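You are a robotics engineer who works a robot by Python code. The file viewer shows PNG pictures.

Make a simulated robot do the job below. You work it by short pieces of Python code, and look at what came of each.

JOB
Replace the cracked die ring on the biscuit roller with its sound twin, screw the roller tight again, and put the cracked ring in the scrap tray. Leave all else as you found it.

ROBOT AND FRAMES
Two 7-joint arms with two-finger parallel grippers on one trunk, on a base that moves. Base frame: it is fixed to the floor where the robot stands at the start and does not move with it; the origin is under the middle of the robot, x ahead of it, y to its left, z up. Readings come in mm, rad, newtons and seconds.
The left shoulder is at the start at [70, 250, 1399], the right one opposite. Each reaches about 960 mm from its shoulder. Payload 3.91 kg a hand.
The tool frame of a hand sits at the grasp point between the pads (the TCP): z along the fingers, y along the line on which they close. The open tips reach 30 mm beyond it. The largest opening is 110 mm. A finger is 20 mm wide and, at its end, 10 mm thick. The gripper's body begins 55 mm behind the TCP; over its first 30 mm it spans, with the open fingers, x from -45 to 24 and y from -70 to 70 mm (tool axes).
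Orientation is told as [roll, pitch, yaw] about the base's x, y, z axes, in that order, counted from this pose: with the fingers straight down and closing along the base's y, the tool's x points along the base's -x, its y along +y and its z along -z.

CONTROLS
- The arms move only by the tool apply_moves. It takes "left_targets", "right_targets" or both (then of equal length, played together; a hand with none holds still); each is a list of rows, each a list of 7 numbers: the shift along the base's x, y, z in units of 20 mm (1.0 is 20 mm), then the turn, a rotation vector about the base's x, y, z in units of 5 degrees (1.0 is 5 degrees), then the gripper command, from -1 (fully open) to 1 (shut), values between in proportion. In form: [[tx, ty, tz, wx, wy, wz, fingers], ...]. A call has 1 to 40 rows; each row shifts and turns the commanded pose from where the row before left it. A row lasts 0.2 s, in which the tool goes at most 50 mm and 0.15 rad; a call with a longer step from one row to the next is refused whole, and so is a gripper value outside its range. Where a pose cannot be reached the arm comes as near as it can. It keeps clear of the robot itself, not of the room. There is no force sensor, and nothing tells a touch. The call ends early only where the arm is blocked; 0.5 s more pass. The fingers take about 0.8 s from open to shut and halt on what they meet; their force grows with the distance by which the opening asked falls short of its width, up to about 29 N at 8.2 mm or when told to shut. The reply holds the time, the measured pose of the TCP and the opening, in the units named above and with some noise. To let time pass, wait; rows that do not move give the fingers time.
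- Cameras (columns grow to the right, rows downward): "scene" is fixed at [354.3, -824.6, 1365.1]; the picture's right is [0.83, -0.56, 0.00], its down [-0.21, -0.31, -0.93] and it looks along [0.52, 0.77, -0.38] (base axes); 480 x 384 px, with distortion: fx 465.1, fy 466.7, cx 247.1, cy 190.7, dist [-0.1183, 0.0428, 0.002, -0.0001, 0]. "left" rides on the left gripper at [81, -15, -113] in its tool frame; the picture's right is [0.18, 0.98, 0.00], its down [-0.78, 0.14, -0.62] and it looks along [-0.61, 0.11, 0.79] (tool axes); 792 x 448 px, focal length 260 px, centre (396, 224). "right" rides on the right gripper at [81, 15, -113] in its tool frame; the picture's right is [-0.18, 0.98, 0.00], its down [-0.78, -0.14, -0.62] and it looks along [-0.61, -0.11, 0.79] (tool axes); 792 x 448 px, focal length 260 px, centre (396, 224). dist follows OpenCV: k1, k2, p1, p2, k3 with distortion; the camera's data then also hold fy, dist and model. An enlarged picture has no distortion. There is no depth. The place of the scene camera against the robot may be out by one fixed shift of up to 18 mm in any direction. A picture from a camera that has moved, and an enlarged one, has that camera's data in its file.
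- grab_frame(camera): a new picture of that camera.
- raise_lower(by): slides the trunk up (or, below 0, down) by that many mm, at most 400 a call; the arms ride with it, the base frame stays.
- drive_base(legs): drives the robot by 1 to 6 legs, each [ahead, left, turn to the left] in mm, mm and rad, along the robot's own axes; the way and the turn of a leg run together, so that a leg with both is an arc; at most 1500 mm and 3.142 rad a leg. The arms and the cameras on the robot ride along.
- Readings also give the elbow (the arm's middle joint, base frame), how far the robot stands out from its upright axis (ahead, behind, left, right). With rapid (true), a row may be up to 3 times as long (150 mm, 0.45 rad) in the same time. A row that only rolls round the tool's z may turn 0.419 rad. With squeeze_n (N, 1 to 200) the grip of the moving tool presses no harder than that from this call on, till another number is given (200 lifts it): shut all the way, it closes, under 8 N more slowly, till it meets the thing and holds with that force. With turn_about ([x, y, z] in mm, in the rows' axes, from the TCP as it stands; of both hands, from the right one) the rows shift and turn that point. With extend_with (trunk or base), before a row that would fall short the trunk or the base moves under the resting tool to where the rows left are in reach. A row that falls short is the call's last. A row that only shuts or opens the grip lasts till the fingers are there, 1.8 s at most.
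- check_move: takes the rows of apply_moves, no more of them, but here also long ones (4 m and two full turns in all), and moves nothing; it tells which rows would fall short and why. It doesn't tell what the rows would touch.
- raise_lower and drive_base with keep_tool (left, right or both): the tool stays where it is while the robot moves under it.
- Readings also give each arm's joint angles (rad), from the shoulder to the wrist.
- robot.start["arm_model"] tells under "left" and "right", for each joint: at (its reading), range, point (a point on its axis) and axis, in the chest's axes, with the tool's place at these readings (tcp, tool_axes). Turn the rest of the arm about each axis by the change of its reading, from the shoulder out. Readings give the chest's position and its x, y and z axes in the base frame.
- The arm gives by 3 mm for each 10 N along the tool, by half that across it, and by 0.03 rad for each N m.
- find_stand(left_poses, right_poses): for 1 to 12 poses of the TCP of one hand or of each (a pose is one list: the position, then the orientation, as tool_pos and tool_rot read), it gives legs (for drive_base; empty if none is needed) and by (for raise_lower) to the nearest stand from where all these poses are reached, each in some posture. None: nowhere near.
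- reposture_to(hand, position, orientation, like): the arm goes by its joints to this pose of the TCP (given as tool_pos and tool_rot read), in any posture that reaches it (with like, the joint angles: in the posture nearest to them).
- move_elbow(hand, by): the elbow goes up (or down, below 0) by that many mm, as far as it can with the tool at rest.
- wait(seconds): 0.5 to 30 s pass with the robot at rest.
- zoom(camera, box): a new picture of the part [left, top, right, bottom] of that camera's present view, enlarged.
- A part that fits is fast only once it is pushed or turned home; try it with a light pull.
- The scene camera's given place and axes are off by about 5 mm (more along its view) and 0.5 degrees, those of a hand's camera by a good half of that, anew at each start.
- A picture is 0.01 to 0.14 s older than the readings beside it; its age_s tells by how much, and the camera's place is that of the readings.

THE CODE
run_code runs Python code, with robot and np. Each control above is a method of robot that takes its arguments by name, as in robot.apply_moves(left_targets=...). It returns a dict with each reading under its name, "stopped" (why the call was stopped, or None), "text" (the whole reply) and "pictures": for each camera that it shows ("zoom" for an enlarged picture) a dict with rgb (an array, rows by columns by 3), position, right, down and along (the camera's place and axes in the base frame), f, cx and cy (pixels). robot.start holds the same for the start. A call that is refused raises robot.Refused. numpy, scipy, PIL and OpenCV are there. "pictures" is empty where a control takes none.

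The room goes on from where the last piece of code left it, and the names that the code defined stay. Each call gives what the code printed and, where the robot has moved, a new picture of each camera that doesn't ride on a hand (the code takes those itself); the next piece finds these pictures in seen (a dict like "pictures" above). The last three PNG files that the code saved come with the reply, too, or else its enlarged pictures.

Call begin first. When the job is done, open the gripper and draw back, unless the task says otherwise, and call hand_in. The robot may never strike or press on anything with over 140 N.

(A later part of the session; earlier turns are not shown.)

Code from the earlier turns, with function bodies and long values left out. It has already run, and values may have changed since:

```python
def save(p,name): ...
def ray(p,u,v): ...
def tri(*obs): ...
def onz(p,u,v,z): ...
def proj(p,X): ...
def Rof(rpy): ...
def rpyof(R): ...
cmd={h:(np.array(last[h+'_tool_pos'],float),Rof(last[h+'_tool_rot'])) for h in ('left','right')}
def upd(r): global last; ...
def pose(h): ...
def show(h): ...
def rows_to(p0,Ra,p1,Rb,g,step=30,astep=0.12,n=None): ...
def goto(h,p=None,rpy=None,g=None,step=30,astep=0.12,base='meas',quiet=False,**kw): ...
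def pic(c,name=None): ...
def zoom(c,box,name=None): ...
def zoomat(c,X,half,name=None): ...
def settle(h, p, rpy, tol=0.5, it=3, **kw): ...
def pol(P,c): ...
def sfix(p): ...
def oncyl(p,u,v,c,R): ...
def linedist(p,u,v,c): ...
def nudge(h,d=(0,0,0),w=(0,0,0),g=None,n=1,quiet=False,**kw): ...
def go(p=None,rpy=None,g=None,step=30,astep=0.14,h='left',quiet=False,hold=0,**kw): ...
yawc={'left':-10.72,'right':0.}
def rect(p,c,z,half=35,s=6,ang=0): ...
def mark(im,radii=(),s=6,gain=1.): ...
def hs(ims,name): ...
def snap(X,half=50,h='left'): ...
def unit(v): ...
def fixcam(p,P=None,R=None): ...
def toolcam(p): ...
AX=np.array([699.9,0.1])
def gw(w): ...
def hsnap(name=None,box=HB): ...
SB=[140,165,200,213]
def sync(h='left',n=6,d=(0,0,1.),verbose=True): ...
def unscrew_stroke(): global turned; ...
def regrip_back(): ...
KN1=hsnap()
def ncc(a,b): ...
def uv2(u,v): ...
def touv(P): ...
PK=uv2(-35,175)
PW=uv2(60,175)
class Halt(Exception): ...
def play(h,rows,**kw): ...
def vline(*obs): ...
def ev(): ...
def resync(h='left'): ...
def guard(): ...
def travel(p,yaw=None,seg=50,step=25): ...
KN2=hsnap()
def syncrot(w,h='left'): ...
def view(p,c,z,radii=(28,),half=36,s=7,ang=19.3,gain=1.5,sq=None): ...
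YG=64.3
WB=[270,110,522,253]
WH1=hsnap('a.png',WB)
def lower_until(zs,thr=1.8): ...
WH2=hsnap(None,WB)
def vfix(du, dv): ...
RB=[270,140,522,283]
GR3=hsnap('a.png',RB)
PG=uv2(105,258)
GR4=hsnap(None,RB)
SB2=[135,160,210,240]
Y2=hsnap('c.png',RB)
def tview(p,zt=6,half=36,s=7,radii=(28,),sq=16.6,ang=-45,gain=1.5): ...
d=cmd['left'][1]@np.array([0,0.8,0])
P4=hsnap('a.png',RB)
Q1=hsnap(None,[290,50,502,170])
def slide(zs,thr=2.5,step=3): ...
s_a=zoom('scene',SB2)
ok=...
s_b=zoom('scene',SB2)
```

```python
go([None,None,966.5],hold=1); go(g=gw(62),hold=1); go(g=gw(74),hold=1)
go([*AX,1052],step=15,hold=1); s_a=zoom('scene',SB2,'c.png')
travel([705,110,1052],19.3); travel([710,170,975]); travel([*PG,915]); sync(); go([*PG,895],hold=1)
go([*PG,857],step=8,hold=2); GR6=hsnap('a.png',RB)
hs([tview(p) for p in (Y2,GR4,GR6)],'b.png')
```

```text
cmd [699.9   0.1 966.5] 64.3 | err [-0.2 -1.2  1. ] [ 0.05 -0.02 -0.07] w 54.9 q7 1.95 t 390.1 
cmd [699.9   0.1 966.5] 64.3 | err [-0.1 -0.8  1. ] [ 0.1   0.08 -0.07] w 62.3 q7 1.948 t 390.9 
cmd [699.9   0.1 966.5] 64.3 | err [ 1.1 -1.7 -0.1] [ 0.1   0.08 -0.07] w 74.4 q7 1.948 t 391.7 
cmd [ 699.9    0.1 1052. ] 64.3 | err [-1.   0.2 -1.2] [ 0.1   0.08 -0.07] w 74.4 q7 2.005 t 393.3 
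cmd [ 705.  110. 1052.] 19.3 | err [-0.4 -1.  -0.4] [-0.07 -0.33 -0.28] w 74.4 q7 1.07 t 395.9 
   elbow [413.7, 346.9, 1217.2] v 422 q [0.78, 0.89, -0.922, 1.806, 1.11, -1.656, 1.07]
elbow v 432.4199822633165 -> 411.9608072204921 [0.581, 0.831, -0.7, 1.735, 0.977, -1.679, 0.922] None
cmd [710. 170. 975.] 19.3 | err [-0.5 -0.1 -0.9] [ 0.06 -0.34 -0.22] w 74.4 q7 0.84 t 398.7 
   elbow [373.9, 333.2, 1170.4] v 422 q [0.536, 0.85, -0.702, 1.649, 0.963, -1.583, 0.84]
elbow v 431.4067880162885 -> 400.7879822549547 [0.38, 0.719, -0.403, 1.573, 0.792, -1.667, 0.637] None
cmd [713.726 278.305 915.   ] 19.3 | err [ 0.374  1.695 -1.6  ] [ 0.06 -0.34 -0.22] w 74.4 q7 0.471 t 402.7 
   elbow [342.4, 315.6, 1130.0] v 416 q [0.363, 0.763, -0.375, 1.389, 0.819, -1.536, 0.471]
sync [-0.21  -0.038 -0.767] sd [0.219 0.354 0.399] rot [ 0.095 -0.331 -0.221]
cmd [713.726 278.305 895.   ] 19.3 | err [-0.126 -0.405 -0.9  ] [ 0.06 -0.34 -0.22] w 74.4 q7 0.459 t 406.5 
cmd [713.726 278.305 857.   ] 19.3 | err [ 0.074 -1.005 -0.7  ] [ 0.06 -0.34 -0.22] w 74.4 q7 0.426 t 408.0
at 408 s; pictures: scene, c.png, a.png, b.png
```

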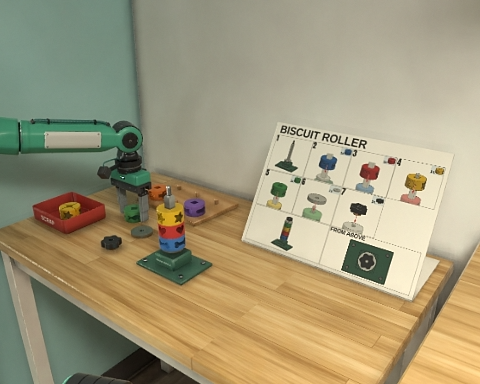

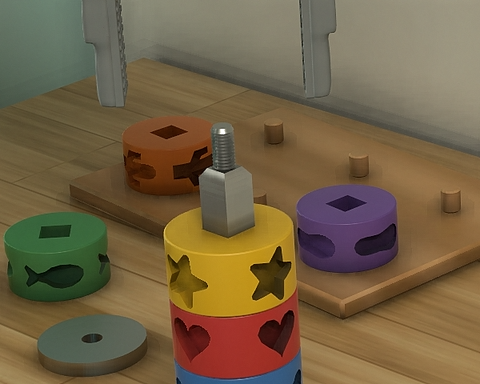

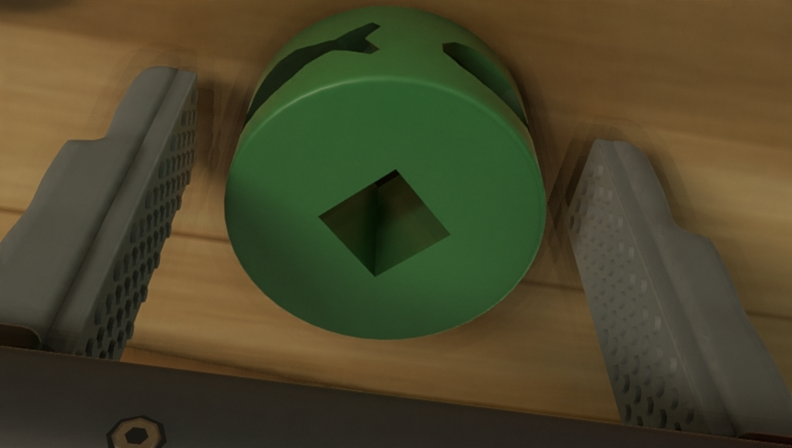

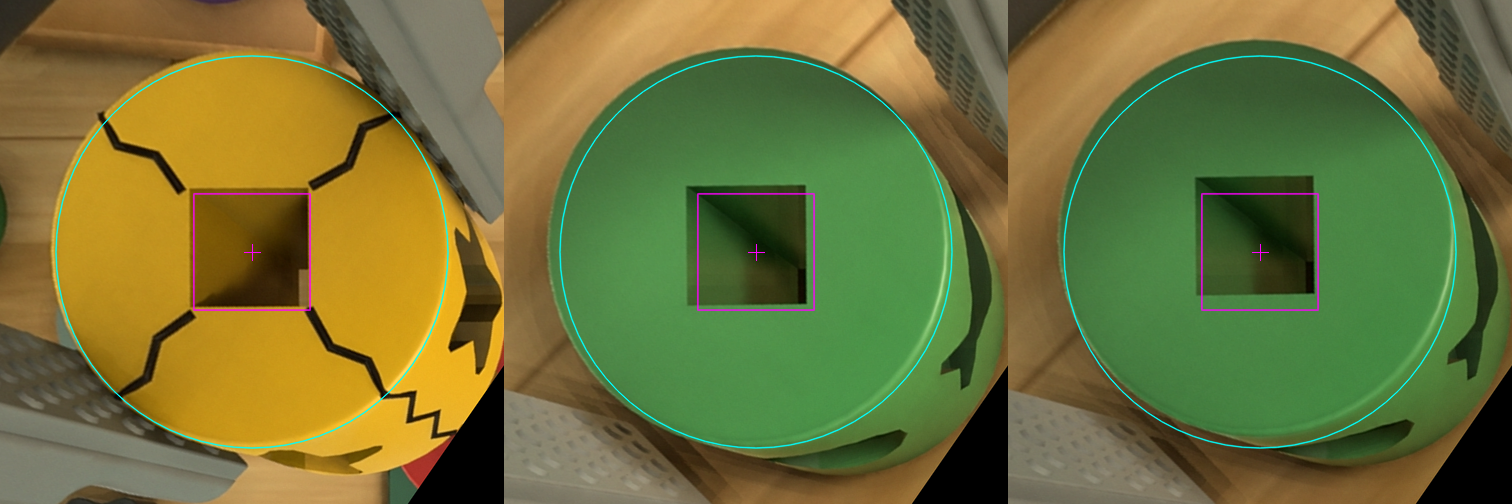

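```python
d=cmd['left'][1]@np.array([-1.2,-0.9,-0.3]); go(cmd['left'][0]+d,hold=1)
go(g=gw(62),hold=1); go(g=1,hold=2)
go([None,None,880],step=6,hold=1); GR7=hsnap(None,RB)
travel([*PG,925]); travel([710,170,985]); travel([705,110,1056]); travel([*AX,1056],YG); sync(n=8); go([*AX,1056],hold=2)
Q1=hsnap(None,[290,60,502,180]); s_a=zoom('scene',SB2)
hs([tview(p) for p in (Y2,GR7,hsnap(None,RB))],'a.png')
hs([view(Q1,AX,960.5,(28,),half=40,s=6,sq=16.6),np.pad(s_a['rgb'],((48,48),(0,0),(0,0)))],'b.png')
```

```text
cmd [715.156 277.852 857.3  ] 19.3 | err [-0.256 -0.252 -1.3  ] [ 0.11 -0.32 -0.22] w 74.4 q7 0.426 t 408.6 
cmd [715.156 277.852 857.3  ] 19.3 | err [-0.656 -0.152 -1.5  ] [ 0.02 -0.24 -0.22] w 62.1 q7 0.424 t 409.4 
cmd [715.156 277.852 857.3  ] 19.3 | err [-0.256  0.048 -0.9  ] [-0.02 -0.13 -0.11] w 55.1 q7 0.424 t 410.4 
cmd [715.156 277.852 880.   ] 19.3 | err [0.144 0.048 1.9  ] [-0.02 -0.13 -0.22] w 55.1 q7 0.442 t 411.6 
cmd [713.726 278.305 925.   ] 19.3 | err [ 0.474 -0.905  0.4  ] [-0.07 -0.15 -0.22] w 55.1 q7 0.478 t 412.7 
   elbow [340.2, 313.7, 1134.2] v 415 q [0.367, 0.77, -0.363, 1.414, 0.826, -1.564, 0.478]
cmd [710. 170. 985.] 19.3 | err [ 0.4 -1.8  0.7] [-0.07 -0.15 -0.22] w 55.1 q7 0.714 t 415.4 
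   elbow [362.3, 291.7, 1116.9] v 387 q [0.412, 0.689, -0.408, 1.662, 0.785, -1.768, 0.714]
cmd [ 705.  110. 1056.] 19.3 | err [ 0.2 -1.2  1.8] [-0.02 -0.13 -0.22] w 55.1 q7 0.956 t 417.0 
   elbow [401.2, 303.4, 1155.0] v 385 q [0.585, 0.738, -0.592, 1.806, 0.937, -1.857, 0.956]
cmd [ 699.9    0.1 1056. ] 64.3 | err [ 1.4 -1.5  0.6] [ 0.15  0.05 -0.13] w 55.1 q7 2.018 t 419.7 
   elbow [462.7, 272.5, 1171.2] v 335 q [0.777, 0.646, -0.904, 1.824, 0.993, -1.81, 2.018]
sync [ 1.638 -0.35   1.525] sd [0.424 0.719 0.691] rot [ 0.255  0.068 -0.128]
cmd [ 699.9    0.1 1056. ] 64.3 | err [-1.   1.6 -0.2] [ 0.28  0.06 -0.13] w 55.1 q7 2.016 t 425.3
at 425 s; pictures: scene, a.png, b.png
```

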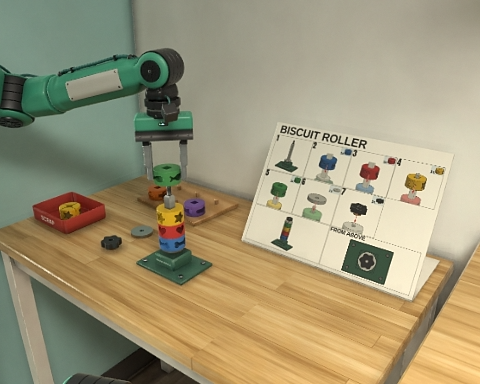

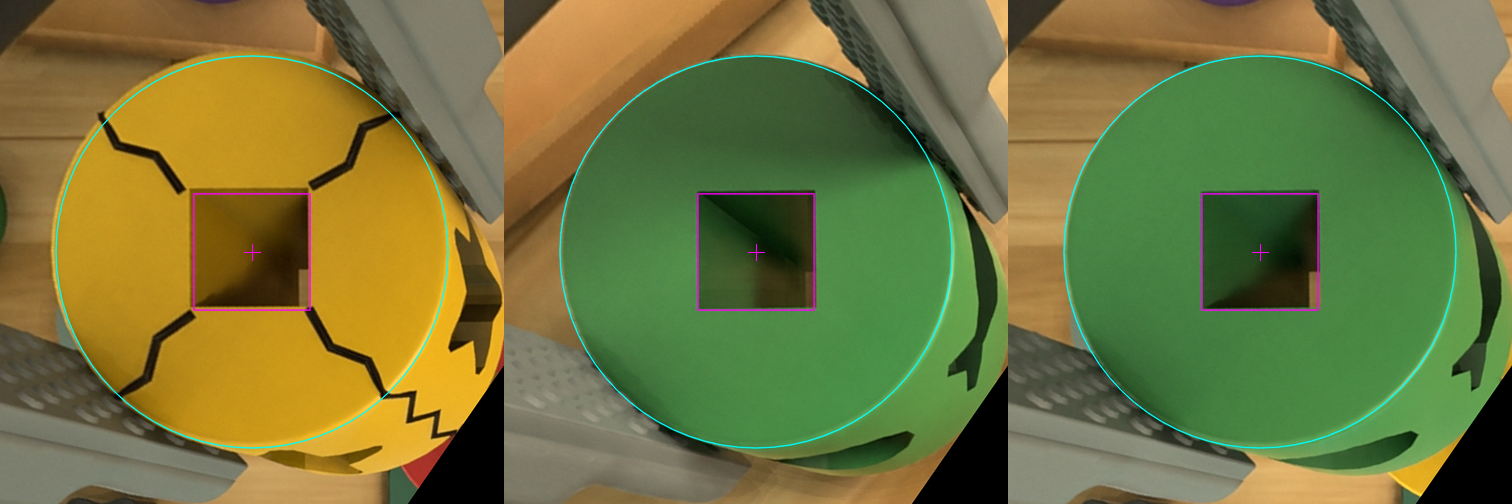

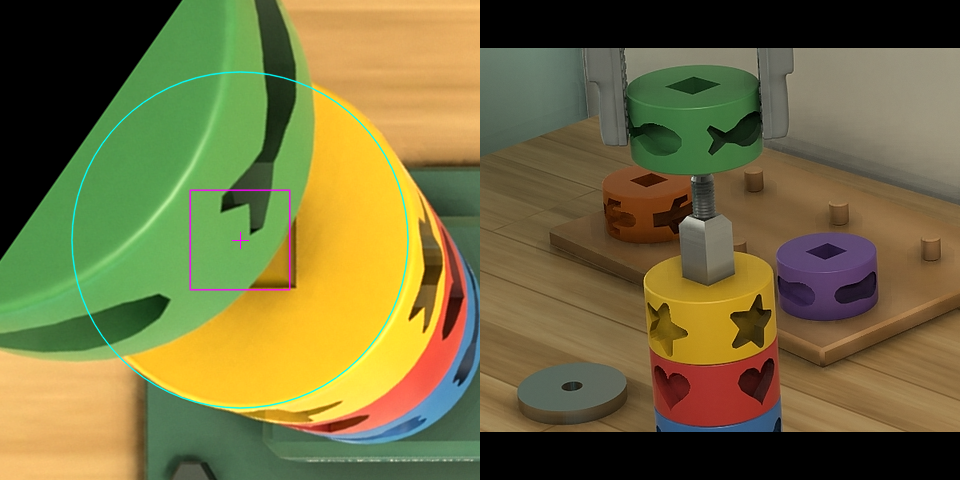

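```python
vfix(0.5,-1.2); go([*AX,1056],hold=1)
ok=slide([1041,1029,1024,1019,1014,1005,999,997,995]); s_b=zoom('scene',SB2,'b.png'); hsnap('a.png',RB)
```

```text
cmd [ 699.9    0.1 1056. ] 64.3 | err [ 0.1 -0.8 -1.7] [ 0.18  0.1  -0.13] w 55.1 q7 2.018 t 425.8 
cmd [ 699.9    0.1 1041. ] 64.3 | err [-0.2 -0.8 -0.5] [ 0.18  0.1  -0.13] w 55.1 q7 2.005 t 427.2 
cmd [ 699.9    0.1 1029. ] 64.3 | err [-0.1 -1.3 -0.3] [ 0.28  0.06 -0.13] w 55.1 q7 1.998 t 428.3 
cmd [ 699.9    0.1 1024. ] 64.3 | err [-1.  -0.9  0. ] [ 0.28  0.06 -0.13] w 55.1 q7 1.995 t 429.0 
cmd [ 699.9    0.1 1019. ] 64.3 | err [-0.9 -1.3 -1. ] [ 0.33 -0.1  -0.13] w 55.1 q7 1.993 t 429.7 
cmd [ 699.9    0.1 1014. ] 64.3 | err [-0.1 -1.  -1.3] [ 0.23 -0.05 -0.13] w 55.1 q7 1.99 t 430.5 
cmd [ 699.9    0.1 1005. ] 64.3 | err [-0.2 -0.6 -1.3] [ 0.26  0.   -0.13] w 55.1 q7 1.981 t 431.4 
cmd [699.9   0.1 999. ] 64.3 | err [ 0.3 -0.4 -0.9] [ 0.36  0.08 -0.24] w 55.1 q7 1.976 t 432.1 
cmd [699.9   0.1 997. ] 64.3 | err [ 0.3 -0.4  0.6] [ 0.23 -0.18 -0.19] w 55.1 q7 1.976 t 432.6 
cmd [699.9   0.1 995. ] 64.3 | err [ 0.3 -0.4  2.6] [ 0.23 -0.18 -0.19] w 55.1 q7 1.974 t 433.1 
held at 995
at 433 s; pictures: scene, b.png, a.png
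```

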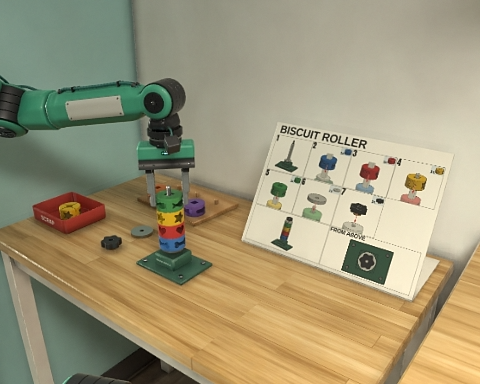

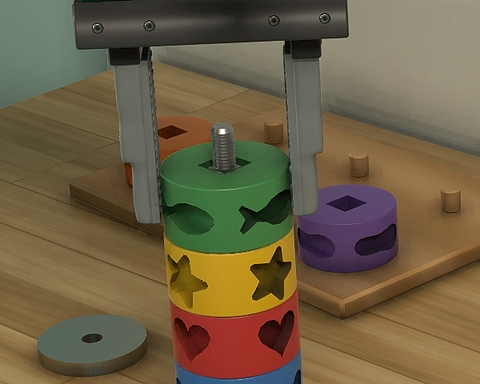

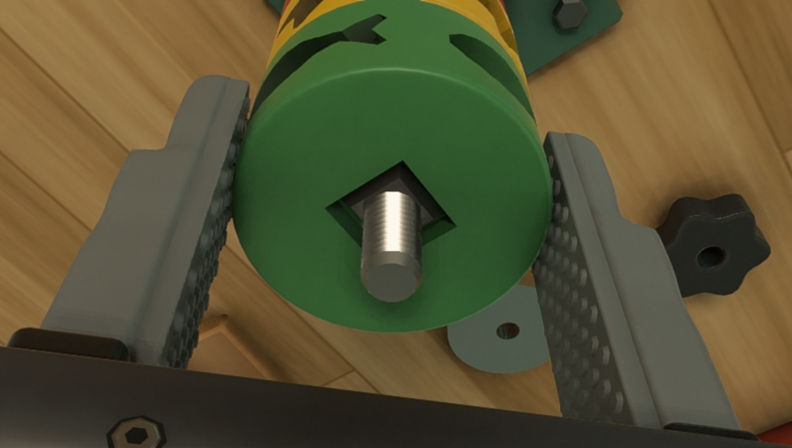

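```python
go([None,None,997.2],hold=1); go(g=gw(62),hold=1); go(g=gw(74),hold=1)
go([*AX,1050],step=15,hold=1)
travel([698,110,1050],19.3); travel([*PW,975]); travel([*PW,890]); sync(); go([*PW,870],hold=1)
go([PW[0]-0.8,PW[1]-0.4,852.3],step=5,hold=2); WH4=hsnap('a.png',WB)
hs([tview(p,zt=22.5,radii=(28,5.5),sq=None,ang=0) for p in (WH1,WH2,WH4)],'b.png'); zoom('scene',[110,205,170,253],'c.png')
```

```text
cmd [699.9   0.1 997.2] 64.3 | err [ 0.3 -0.4  0.4] [ 0.23 -0.18 -0.19] w 55.1 q7 1.976 t 433.8 
cmd [699.9   0.1 997.2] 64.3 | err [-0.7 -0.1 -2.1] [ 0.23 -0.18 -0.19] w 62.3 q7 1.976 t 434.6 
cmd [699.9   0.1 997.2] 64.3 | err [-0.1 -0.7 -1.5] [ 0.18 -0.02 -0.19] w 74.1 q7 1.974 t 435.4 
cmd [ 699.9    0.1 1050. ] 64.3 | err [-1.9 -0.5 -1. ] [ 0.28 -0.07 -0.19] w 74.1 q7 2.016 t 436.6 
cmd [ 698.  110. 1050.] 19.3 | err [ 0.7 -1.4 -2.6] [-0.17  0.12  0.18] w 74.1 q7 1.084 t 439.2 
   elbow [409.2, 349.4, 1221.2] v 426 q [0.778, 0.902, -0.935, 1.819, 1.119, -1.646, 1.084]
elbow v 425.75020634975596 -> 407.2678709632825 [0.635, 0.817, -0.719, 1.819, 1.016, -1.763, 1.019] None
elbow v 428.8996528543236 -> 403.70200804364237 [0.429, 0.747, -0.475, 1.724, 0.855, -1.759, 0.801] None
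cmd [698.688 185.096 975.   ] 19.3 | err [ 1.412 -0.096 -3.1  ] [-0.02  0.05  0.12] w 74.1 q7 0.738 t 443.6 
   elbow [350.2, 311.6, 1133.9] v 410 q [0.401, 0.768, -0.469, 1.658, 0.852, -1.688, 0.738]
cmd [698.688 185.096 890.   ] 19.3 | err [-1.888  0.704 -1.   ] [-0.02  0.05  0.12] w 74.1 q7 0.681 t 445.5 
   elbow [343.2, 294.2, 1113.5] v 395 q [0.347, 0.709, -0.513, 1.51, 0.777, -1.524, 0.681]
sync [-0.255 -0.479 -1.333] sd [0.939 0.674 0.485] rot [-0.019  0.054  0.123]
cmd [698.688 185.096 870.   ] 19.3 | err [ 0.412  0.404 -0.6  ] [-0.02  0.05  0.12] w 74.1 q7 0.663 t 449.6 
cmd [697.888 184.696 852.3  ] 19.3 | err [ 0.312 -2.296  0.6  ] [-0.02  0.05  0.12] w 74.1 q7 0.653 t 450.9
at 451 s; pictures: scene, a.png, b.png, c.png
```

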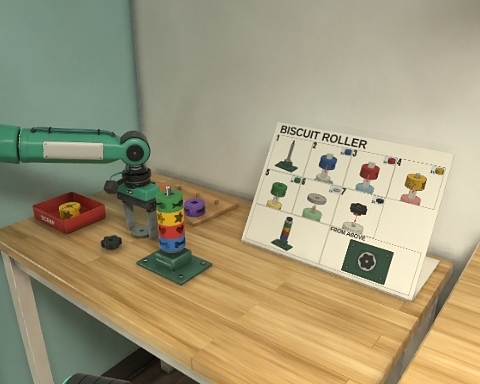

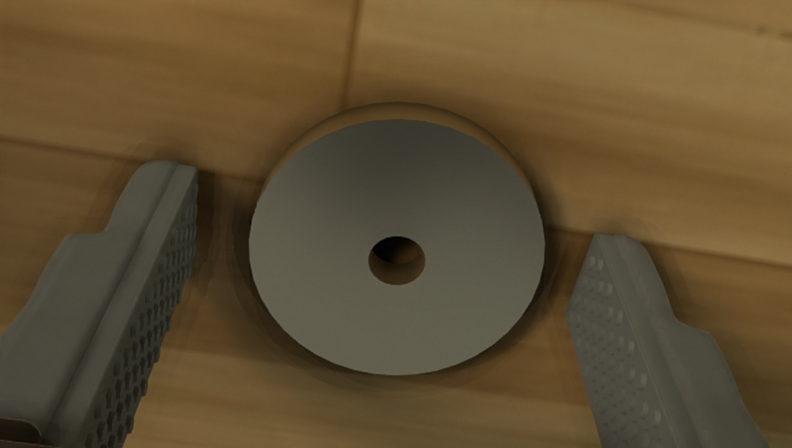

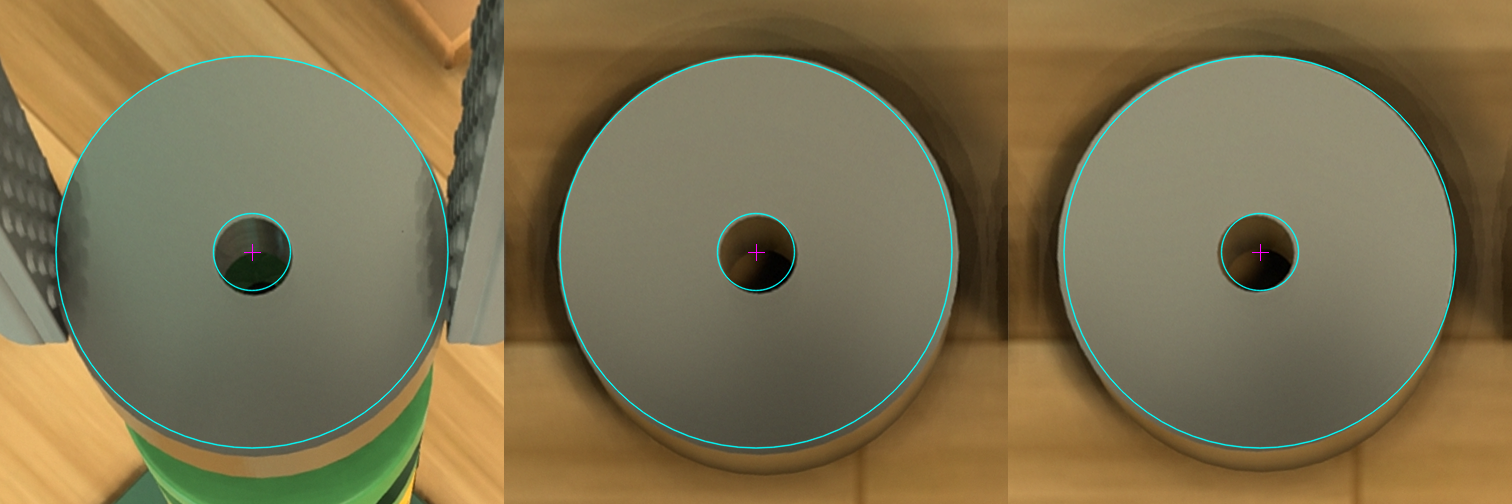

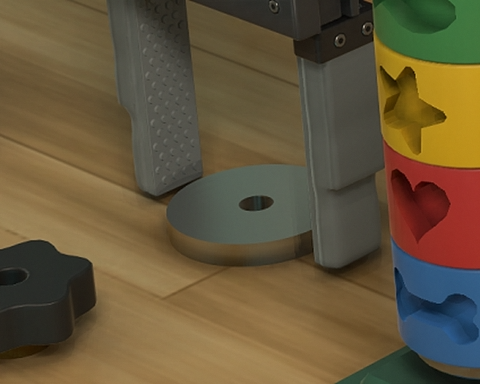

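```python
d=cmd['left'][1]@np.array([0,0.4,0.5]); go(cmd['left'][0]+d,hold=1)
go(g=gw(62),hold=1); go(g=1,hold=2)
go([None,None,875],step=6,hold=1); WH5=hsnap(None,WB)
travel([*PW,975]); travel([698,110,1055]); travel([*AX,1055],YG); sync(n=8); go([*AX,1045],step=5,hold=2)
WH6=hsnap('a.png',WB); s_a=zoom('scene',SB,'c.png')
hs([tview(p,zt=22.5,radii=(28,5.5),sq=None,ang=0) for p in (WH1,WH6)],'b.png')
```

```text
cmd [697.756 185.074 851.8  ] 19.3 | err [-0.956  0.826  0.5  ] [-0.02  0.05  0.12] w 74.1 q7 0.653 t 451.4 
cmd [697.756 185.074 851.8  ] 19.3 | err [-0.056 -0.874 -0.7  ] [-0.06  0.16  0.12] w 62.2 q7 0.651 t 452.2 
cmd [697.756 185.074 851.8  ] 19.3 | err [-0.156  0.026  1.   ] [-0.01 -0.31  0.24] w 54.0 q7 0.656 t 453.2 
cmd [697.756 185.074 875.   ] 19.3 | err [0.544 0.026 0.   ] [ 0.22 -0.29  0.18] w 54.0 q7 0.674 t 454.4 
cmd [698.688 185.096 975.   ] 19.3 | err [ 0.812 -1.596  0.5  ] [ 0.08 -0.22  0.12] w 54.0 q7 0.742 t 457.2 
   elbow [348.4, 313.8, 1131.0] v 412 q [0.393, 0.764, -0.456, 1.672, 0.841, -1.693, 0.742]
cmd [ 698.  110. 1055.] 19.3 | err [-1.   0.8 -1.1] [ 0.1  -0.27  0.18] w 54.0 q7 0.991 t 459.7 
   elbow [397.4, 314.1, 1164.4] v 396 q [0.592, 0.778, -0.63, 1.831, 0.967, -1.824, 0.991]
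cmd [ 699.9    0.1 1055. ] 64.3 | err [-0.4 -1.3 -0.2] [ 0.16 -0.2  -0.01] w 54.0 q7 2.009 t 462.6 
   elbow [454.6, 265.0, 1167.2] v 331 q [0.754, 0.639, -0.883, 1.829, 0.974, -1.817, 2.009]
sync [ 1.063 -0.937  0.275] sd [0.264 0.25  0.848] rot [ 0.157 -0.203 -0.129]
cmd [ 699.9    0.1 1045. ] 64.3 | err [-0.1  1.9 -0.2] [ 0.16 -0.2  -0.13] w 54.0 q7 2.002 t 467.8
at 468 s; pictures: scene, a.png, c.png, b.png
```

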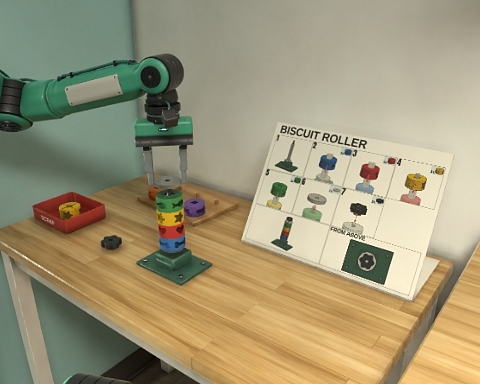

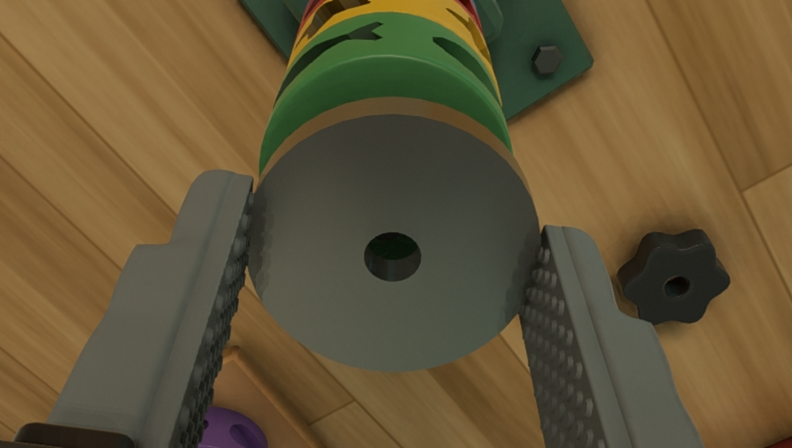

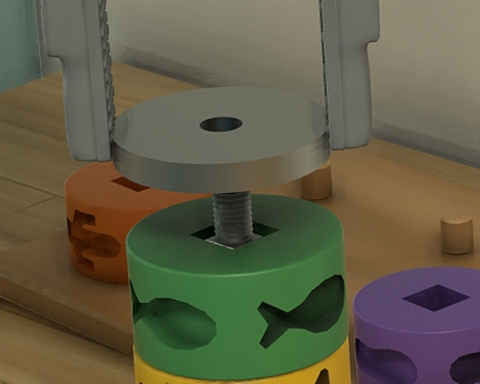

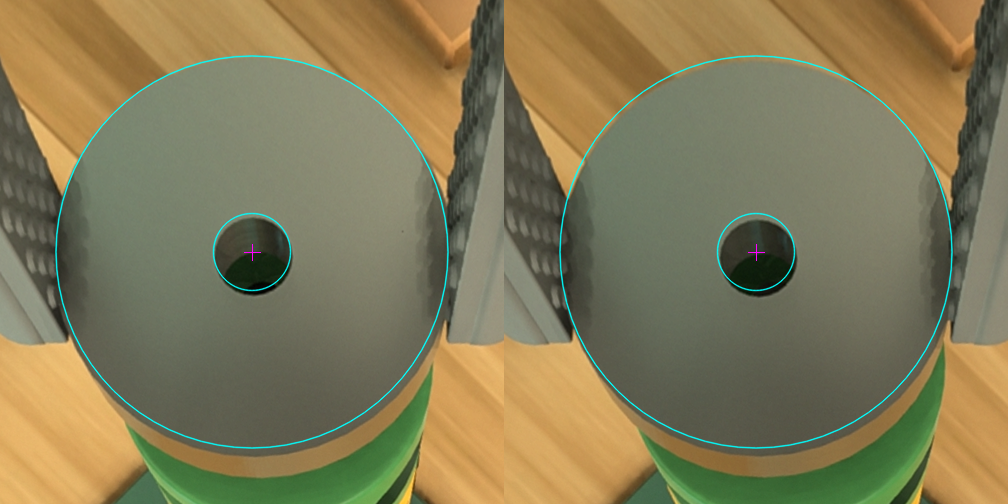

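```python
def tfix(dx,dy,dz=0):
    d=cmd['left'][1]@np.array([dx,dy,dz]); cmd['left']=(cmd['left'][0]-d,cmd['left'][1])
tfix(0.7,-1.2); go([*AX,1045],hold=2); WH7=hsnap(None,WB); s_a=zoom('scene',SB)
go([*AX,1041.5],hold=2); WH8=hsnap('a.png',[350,165,440,216]); s_b=zoom('scene',SB)
hs([s_a['rgb'],s_b['rgb']],'b.png')
hs([view(p,AX,990.5,(28,),ang=YG,half=40,s=6) for p in (WH1,WH7)],'c.png')
```

```text
cmd [ 699.9    0.1 1045. ] 64.3 | err [ 1.1 -1.4 -0.4] [ 0.16 -0.2  -0.13] w 54.0 q7 2.0 t 468.5 
cmd [ 699.9    0.1 1041.5] 64.3 | err [-0.9 -1.2 -0.8] [ 0.16 -0.2  -0.13] w 54.0 q7 1.998 t 469.2
at 469 s; pictures: scene, a.png, b.png, c.png
```

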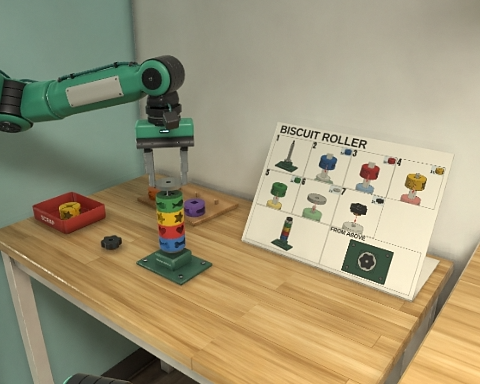

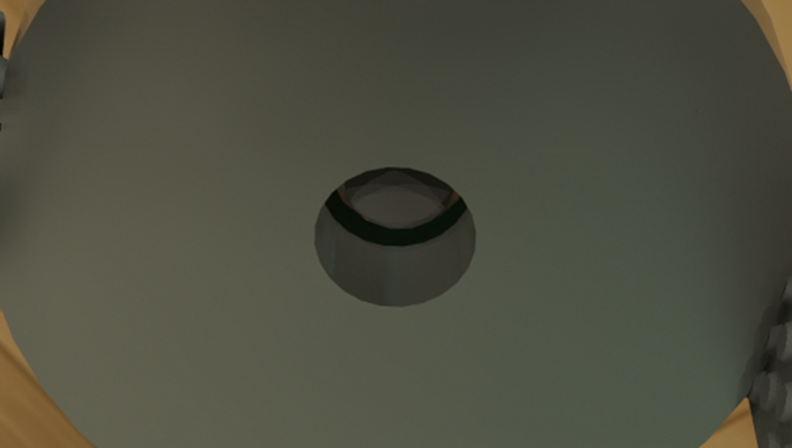

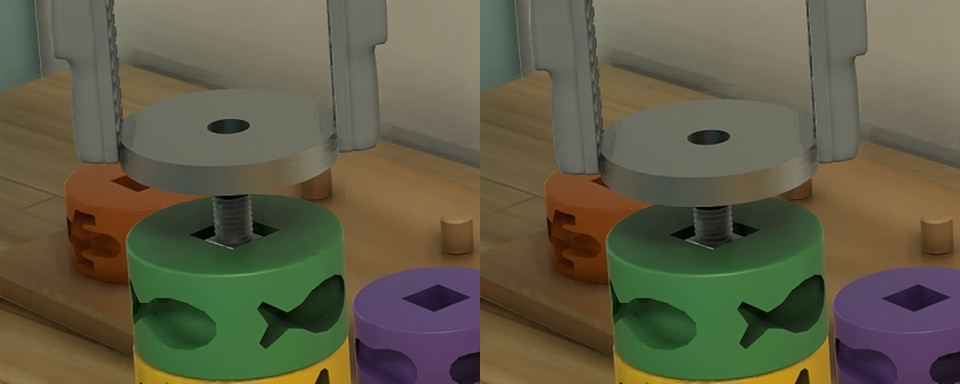

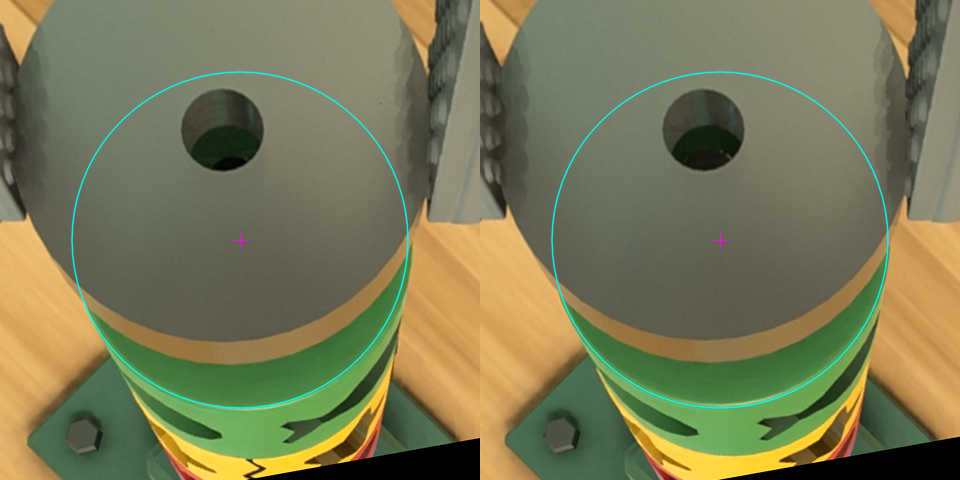

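```python
ok=slide([1039,1036.5,1034],step=2); hsnap('a.png',WB)
if ok: ok=slide([1028,1024,1022,1020],step=2,thr=2.2)
s_b=zoom('scene',SB,'b.png'); hsnap('c.png',WB)
```

```text
cmd [ 699.9    0.1 1039. ] 64.3 | err [ 0.1 -1.2  1.1] [ 0.16 -0.2  -0.13] w 54.0 q7 1.998 t 469.9 
cmd [ 699.9    0.1 1036.5] 64.3 | err [-0.5 -1.2  0.2] [ 0.21 -0.1  -0.13] w 54.0 q7 1.997 t 470.6 
cmd [ 699.9    0.1 1034. ] 64.3 | err [-1.2 -1.5  0.9] [ 0.16 -0.2  -0.13] w 54.0 q7 1.995 t 471.5 
cmd [ 699.9    0.1 1028. ] 64.3 | err [-0.2 -1.3  1. ] [ 0.21 -0.1  -0.13] w 54.0 q7 1.991 t 472.6 
cmd [ 699.9    0.1 1024. ] 64.3 | err [-1.  -0.9  0.4] [ 0.16 -0.2  -0.13] w 54.0 q7 1.988 t 473.3 
cmd [ 699.9    0.1 1022. ] 64.3 | err [-0.2  1.   0. ] [ 0.26 -0.25 -0.13] w 54.0 q7 1.988 t 473.9 
cmd [ 699.9    0.1 1020. ] 64.3 | err [-0.2  1.1  1.8] [-0.1  -0.33 -0.13] w 54.0 q7 1.984 t 474.4
at 474 s; pictures: scene, a.png, b.png, c.png
```

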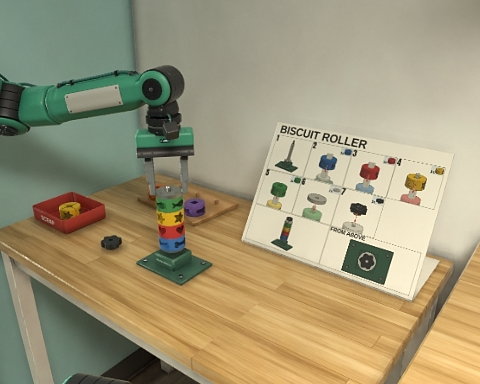

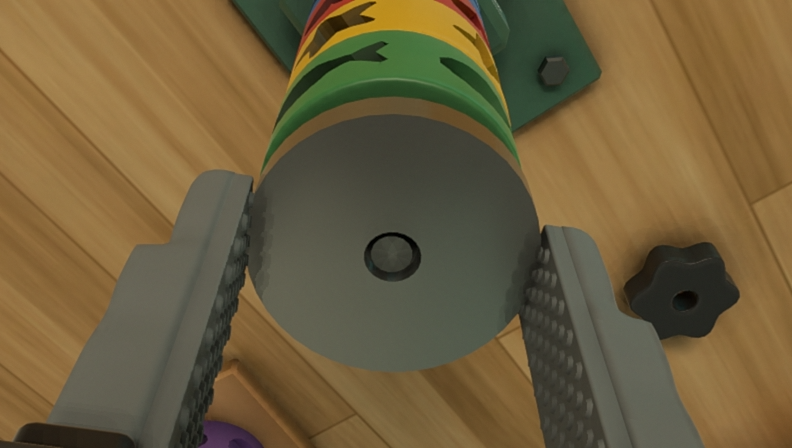

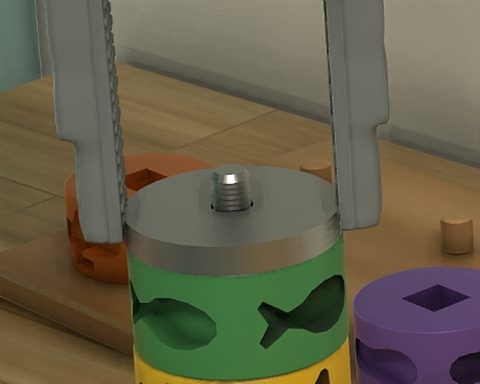

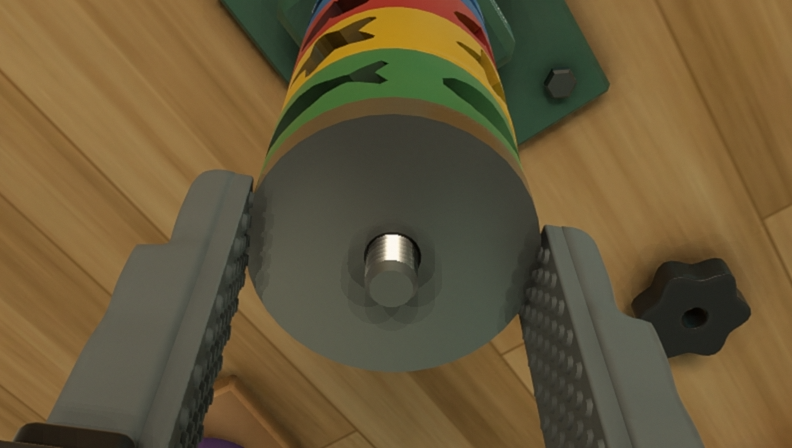

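```python
go([None,None,1021.7],hold=1); go(g=gw(62),hold=1); go(g=gw(72),hold=1)
go([*AX,1050],step=10,hold=1); zoom('scene',SB,'c.png')
travel([670,105,1050],10); travel([645,140,975],-10.5,seg=35); travel([*PK,895],seg=35); sync(); go([*PK,880],hold=1)
go([*PK,854],step=6,hold=2); KN3=hsnap('a.png')
hs([tview(p,zt=10.3,radii=(24.4,5.8),sq=None,ang=0,gain=2.5) for p in (KN1,KN2,KN3)],'b.png')
```

```text
cmd [ 699.9    0.1 1021.7] 64.3 | err [-0.2  1.1  0.2] [ 0.06 -0.28 -0.13] w 54.0 q7 1.986 t 474.9 
cmd [ 699.9    0.1 1021.7] 64.3 | err [-0.6  0.7  0.2] [ 0.16 -0.2  -0.07] w 61.8 q7 1.986 t 475.7 
cmd [ 699.9    0.1 1021.7] 64.3 | err [-1.4 -0.9  1.2] [ 0.1  -0.05 -0.07] w 71.9 q7 1.984 t 476.5 
cmd [ 699.9    0.1 1050. ] 64.3 | err [ 0.9 -1.   2.9] [ 0.16 -0.2  -0.07] w 71.9 q7 2.007 t 477.5 
cmd [ 670.  105. 1050.] 10.0 | err [0.  0.8 1.3] [-0.03  0.17 -0.03] w 71.9 q7 0.972 t 480.6 
   elbow [398.7, 359.7, 1225.1] v 439 q [0.744, 0.944, -0.929, 1.911, 1.124, -1.644, 0.972]
elbow v 438.94175727455206 -> 421.17259900339894 [0.592, 0.857, -0.71, 1.911, 1.03, -1.765, 0.908] None
elbow v 436.4937647095266 -> 411.7114659414056 [0.412, 0.766, -0.506, 1.908, 0.887, -1.824, 0.675] None
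cmd [645. 140. 975.] -10.5 | err [ 0.1  0.8 -0.5] [-0.27  0.11 -0.21] w 71.9 q7 0.401 t 485.0 
   elbow [327.3, 334.8, 1140.0] v 439 q [0.333, 0.836, -0.552, 1.864, 0.887, -1.667, 0.401]
elbow v 439.03984121985377 -> 402.2859611539108 [0.234, 0.689, -0.346, 1.864, 0.75, -1.794, 0.279] None
cmd [609.027 153.697 895.   ] -10.5 | err [ 0.373 -0.397  2.8  ] [-0.09  0.13 -0.1 ] w 71.9 q7 0.244 t 488.3 
   elbow [265.9, 295.1, 1091.0] v 422 q [0.086, 0.702, -0.361, 1.808, 0.688, -1.604, 0.244]
sync [ 0.306 -0.164  2.083] sd [0.249 0.18  0.334] rot [-0.109  0.04  -0.081]
cmd [609.027 153.697 880.   ] -10.5 | err [ 0.073 -1.497 -1.7  ] [-0.09  0.13 -0.1 ] w 71.9 q7 0.223 t 492.0 
cmd [609.027 153.697 854.   ] -10.5 | err [ 0.573  0.803 -0.1  ] [-0.11  0.02 -0.1 ] w 71.9 q7 0.202 t 493.5
at 494 s; pictures: scene, c.png, a.png, b.png
```

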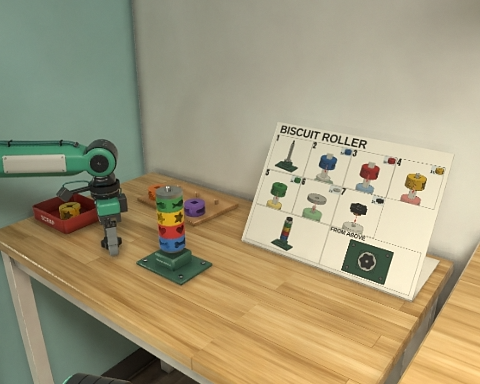

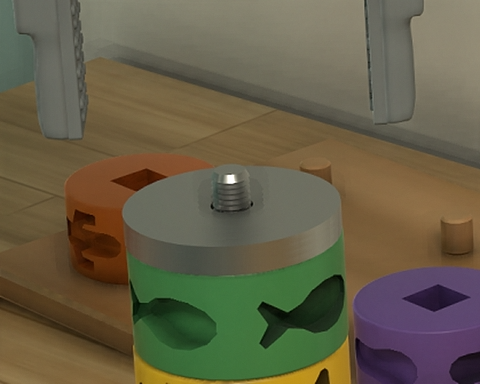

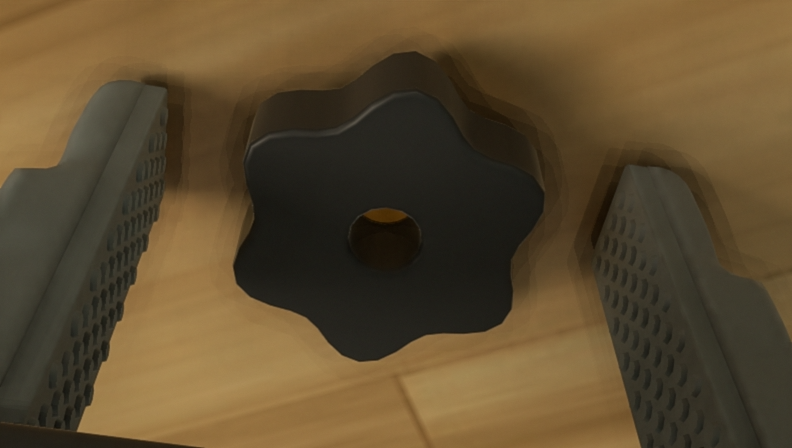

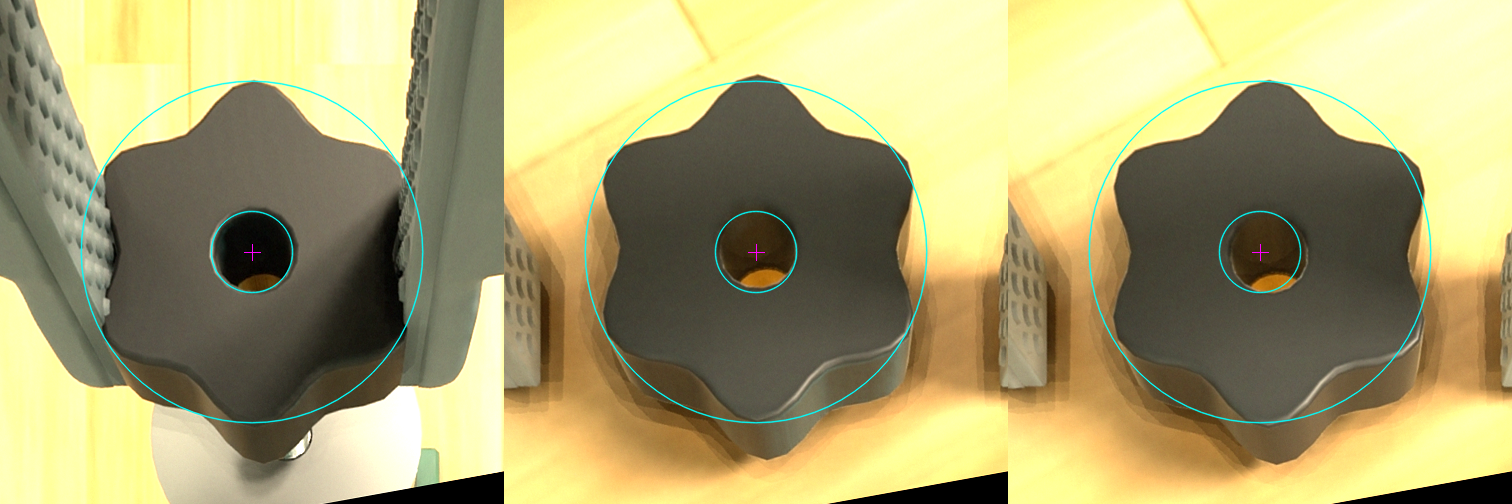

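```python
d=cmd['left'][1]@np.array([0,-1.0,0]); go(cmd['left'][0]+d,hold=1)
go(g=gw(50),hold=1); go(g=1,hold=2)
go([None,None,880],step=6,hold=1); KN4=hsnap()
r=upd(robot.move_elbow(hand='left',by=-20))
travel([645,140,975],0,seg=35); travel([675,100,1058],30,seg=35); travel([*AX,1058],109.5)
sync(n=6); go([*AX,1058],hold=2)
KN5=hsnap(None,[290,110,502,230]); s_a=zoom('scene',SB,'c.png')
hs([tview(p,zt=10.3,radii=(24.4,5.8),sq=None,ang=0,gain=2.5) for p in (KN1,KN4)],'b.png')
hs([view(KN5,AX,998.5,(28,),ang=109.5,half=40,s=7)],'a.png')
```

```text
cmd [608.845 152.714 854.   ] -10.5 | err [-0.645  1.186 -0.1  ] [-0.11  0.02 -0.1 ] w 71.9 q7 0.204 t 494.0 
cmd [608.845 152.714 854.   ] -10.5 | err [-1.645  0.086 -1.5  ] [-0.09  0.13 -0.1 ] w 49.7 q7 0.206 t 494.8 
cmd [608.845 152.714 854.   ] -10.5 | err [-0.845  0.586 -1.1  ] [-0.01 -0.06 -0.1 ] w 40.3 q7 0.206 t 495.9 
cmd [608.845 152.714 880.   ] -10.5 | err [-0.845  0.686 -0.8  ] [-0.01 -0.06 -0.1 ] w 40.3 q7 0.227 t 497.5 
cmd [645. 140. 975.] 0.0 | err [ 0.9 -0.4  0.5] [-0.17  0.23 -0.11] w 40.3 q7 0.386 t 500.9 
   elbow [305.3, 262.2, 1077.4] v 378 q [0.202, 0.6, -0.255, 1.862, 0.66, -1.859, 0.386]
cmd [ 675.  100. 1058.] 30.0 | err [ 0.4 -1.3 -1.1] [ 0.16 -0.17 -0.26] w 40.3 q7 1.152 t 503.2 
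   elbow [379.3, 294.0, 1131.4] v 383 q [0.483, 0.705, -0.497, 1.906, 0.881, -1.925, 1.152]
cmd [ 699.9    0.1 1058. ] 109.5 | err [ 0.1 -0.5 -1.4] [ 0.13 -0.02  0.05] w 40.3 q7 2.751 t 506.9 
   elbow [449.9, 253.5, 1142.1] v 322 q [0.691, 0.592, -0.78, 1.833, 0.913, -1.887, 2.751]
sync [-0.55   0.283 -2.2  ] sd [0.695 0.521 0.856] rot [ 0.121  0.002 -0.008]
cmd [ 699.9    0.1 1058. ] 109.5 | err [1.5 0.  0.3] [ 0.13 -0.02 -0.01] w 40.3 q7 2.751 t 510.9
at 511 s; pictures: scene, c.png, b.png, a.png
```

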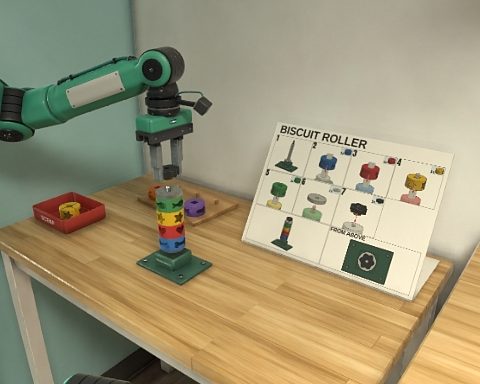

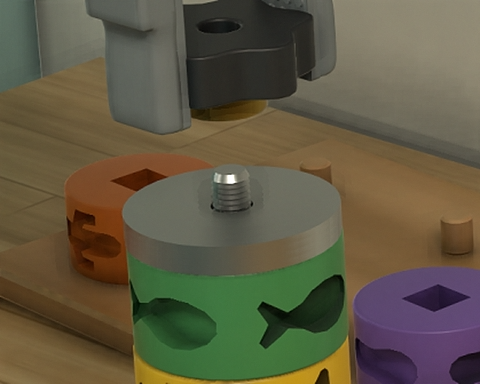

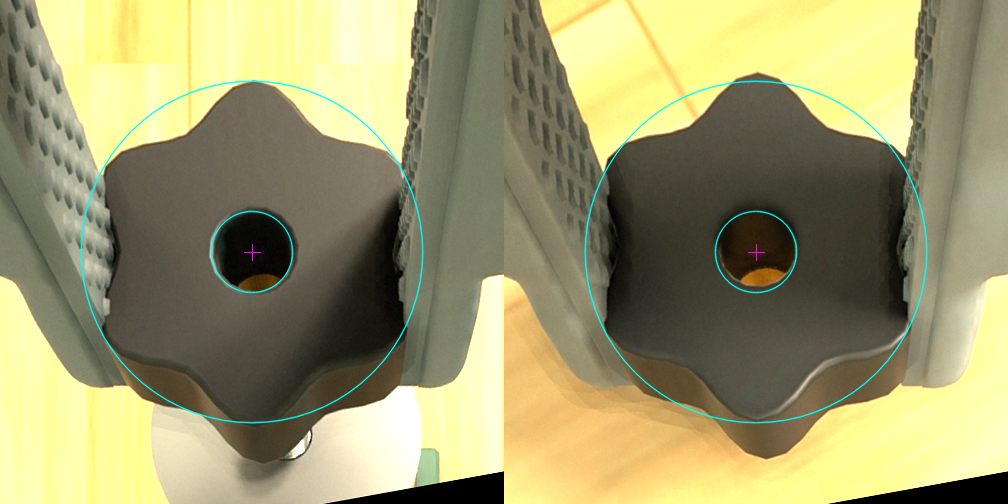

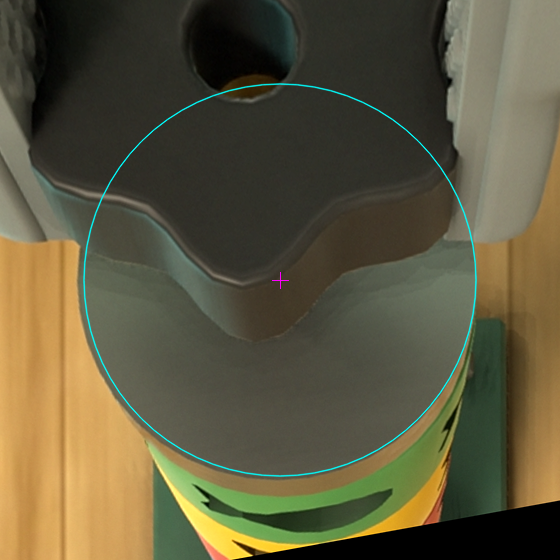

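```python
tfix(0.8,0.4)
go([*AX,1045],step=4,hold=1); s_a=zoom('scene',SB)
ok=slide([1042,1040,1038,1036,1034.5],step=2,thr=2.5); s_b=zoom('scene',SB)
hs([s_a['rgb'],s_b['rgb']],'b.png'); hsnap('a.png')
```

```text
cmd [ 699.9    0.1 1045. ] 109.5 | err [ 1.1 -1.3  1.7] [ 0.09  0.09 -0.01] w 40.3 q7 2.74 t 512.0 
cmd [ 699.9    0.1 1042. ] 109.5 | err [ 0.3 -0.4  0.8] [ 0.13 -0.02 -0.01] w 40.3 q7 2.738 t 512.7 
cmd [ 699.9    0.1 1040. ] 109.5 | err [ 0.3 -1.2  0.1] [ 0.13 -0.02 -0.01] w 40.3 q7 2.737 t 513.4 
cmd [ 699.9    0.1 1038. ] 109.5 | err [ 0.9 -2.3  1.5] [ 0.13 -0.02 -0.01] w 40.3 q7 2.737 t 513.9 
cmd [ 699.9    0.1 1036. ] 109.5 | err [ 0.  -1.4  1.2] [ 0.13 -0.02 -0.01] w 40.3 q7 2.735 t 514.6 
cmd [ 699.9    0.1 1034.5] 109.5 | err [-0.7 -1.2  1.8] [ 0.13 -0.02 -0.01] w 40.3 q7 2.735 t 515.1
at 515 s; pictures: scene, b.png, a.png
```

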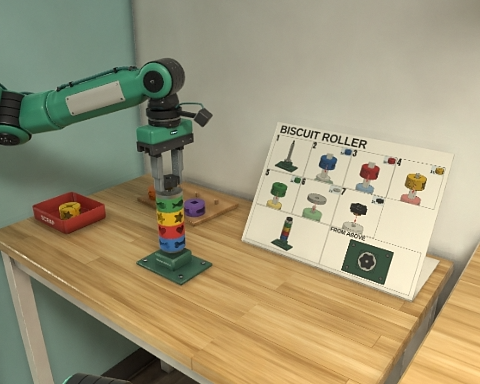

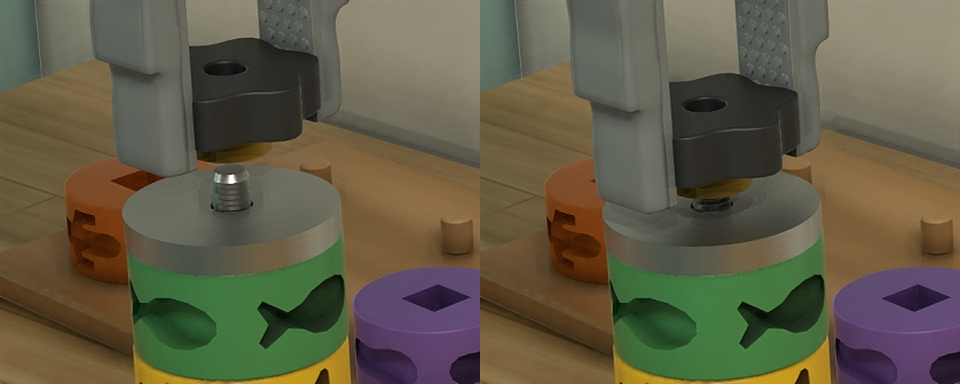

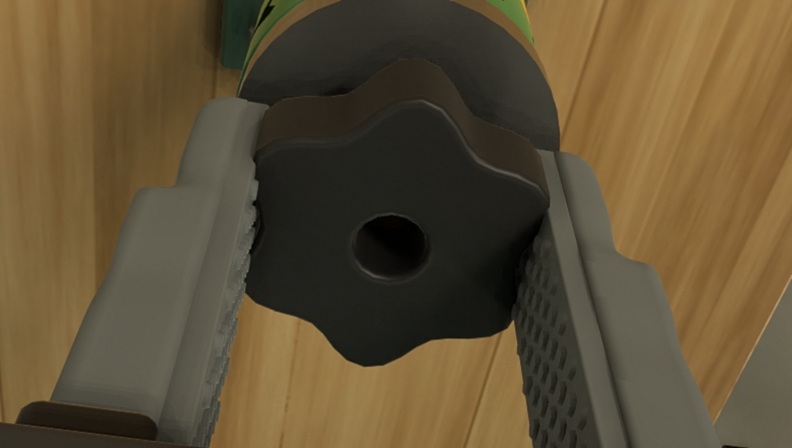

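```python
ims=[]; tight=0
for y in (49.5,-70.5,-190.5):
    dy=yawc['left']-y; tight+=dy
    go([None,None,cmd['left'][0][2]-dy/240],y,astep=0.12,hold=1); ims.append(zoom('scene',SB)['rgb'])
z1=pose('left')[0][2]
go(cmd['left'][0]+[0,0,6],hold=1); print('pull',z1,pose('left')[0][2]); ims.append(zoom('scene',SB)['rgb'])
hs([i[:,60:400] for i in ims],'b.png'); hsnap('a.png')
```

```text
cmd [ 699.9     0.1  1034.25] 49.5 | err [ 1.   -1.4   0.95] [ 0.17 -0.07  0.  ] w 40.3 q7 1.775 t 517.3 
cmd [ 699.9     0.1  1033.75] -70.5 | err [-0.1   1.1   1.65] [ 0.02 -0.05 -0.2 ] w 40.3 q7 -0.237 t 521.2 
cmd [ 699.9     0.1  1033.25] -190.5 | err [ 0.9  -1.1   1.55] [ 0.13  0.09 -0.08] w 40.3 q7 -2.281 t 525.1 
cmd [ 699.9     0.1  1039.25] -190.5 | err [ 0.9  -1.1  -4.45] [ 0.02  0.11 -0.08] w 40.3 q7 -2.279 t 525.5 
pull 1034.8 1034.8
at 526 s; pictures: scene, b.png, a.png
```

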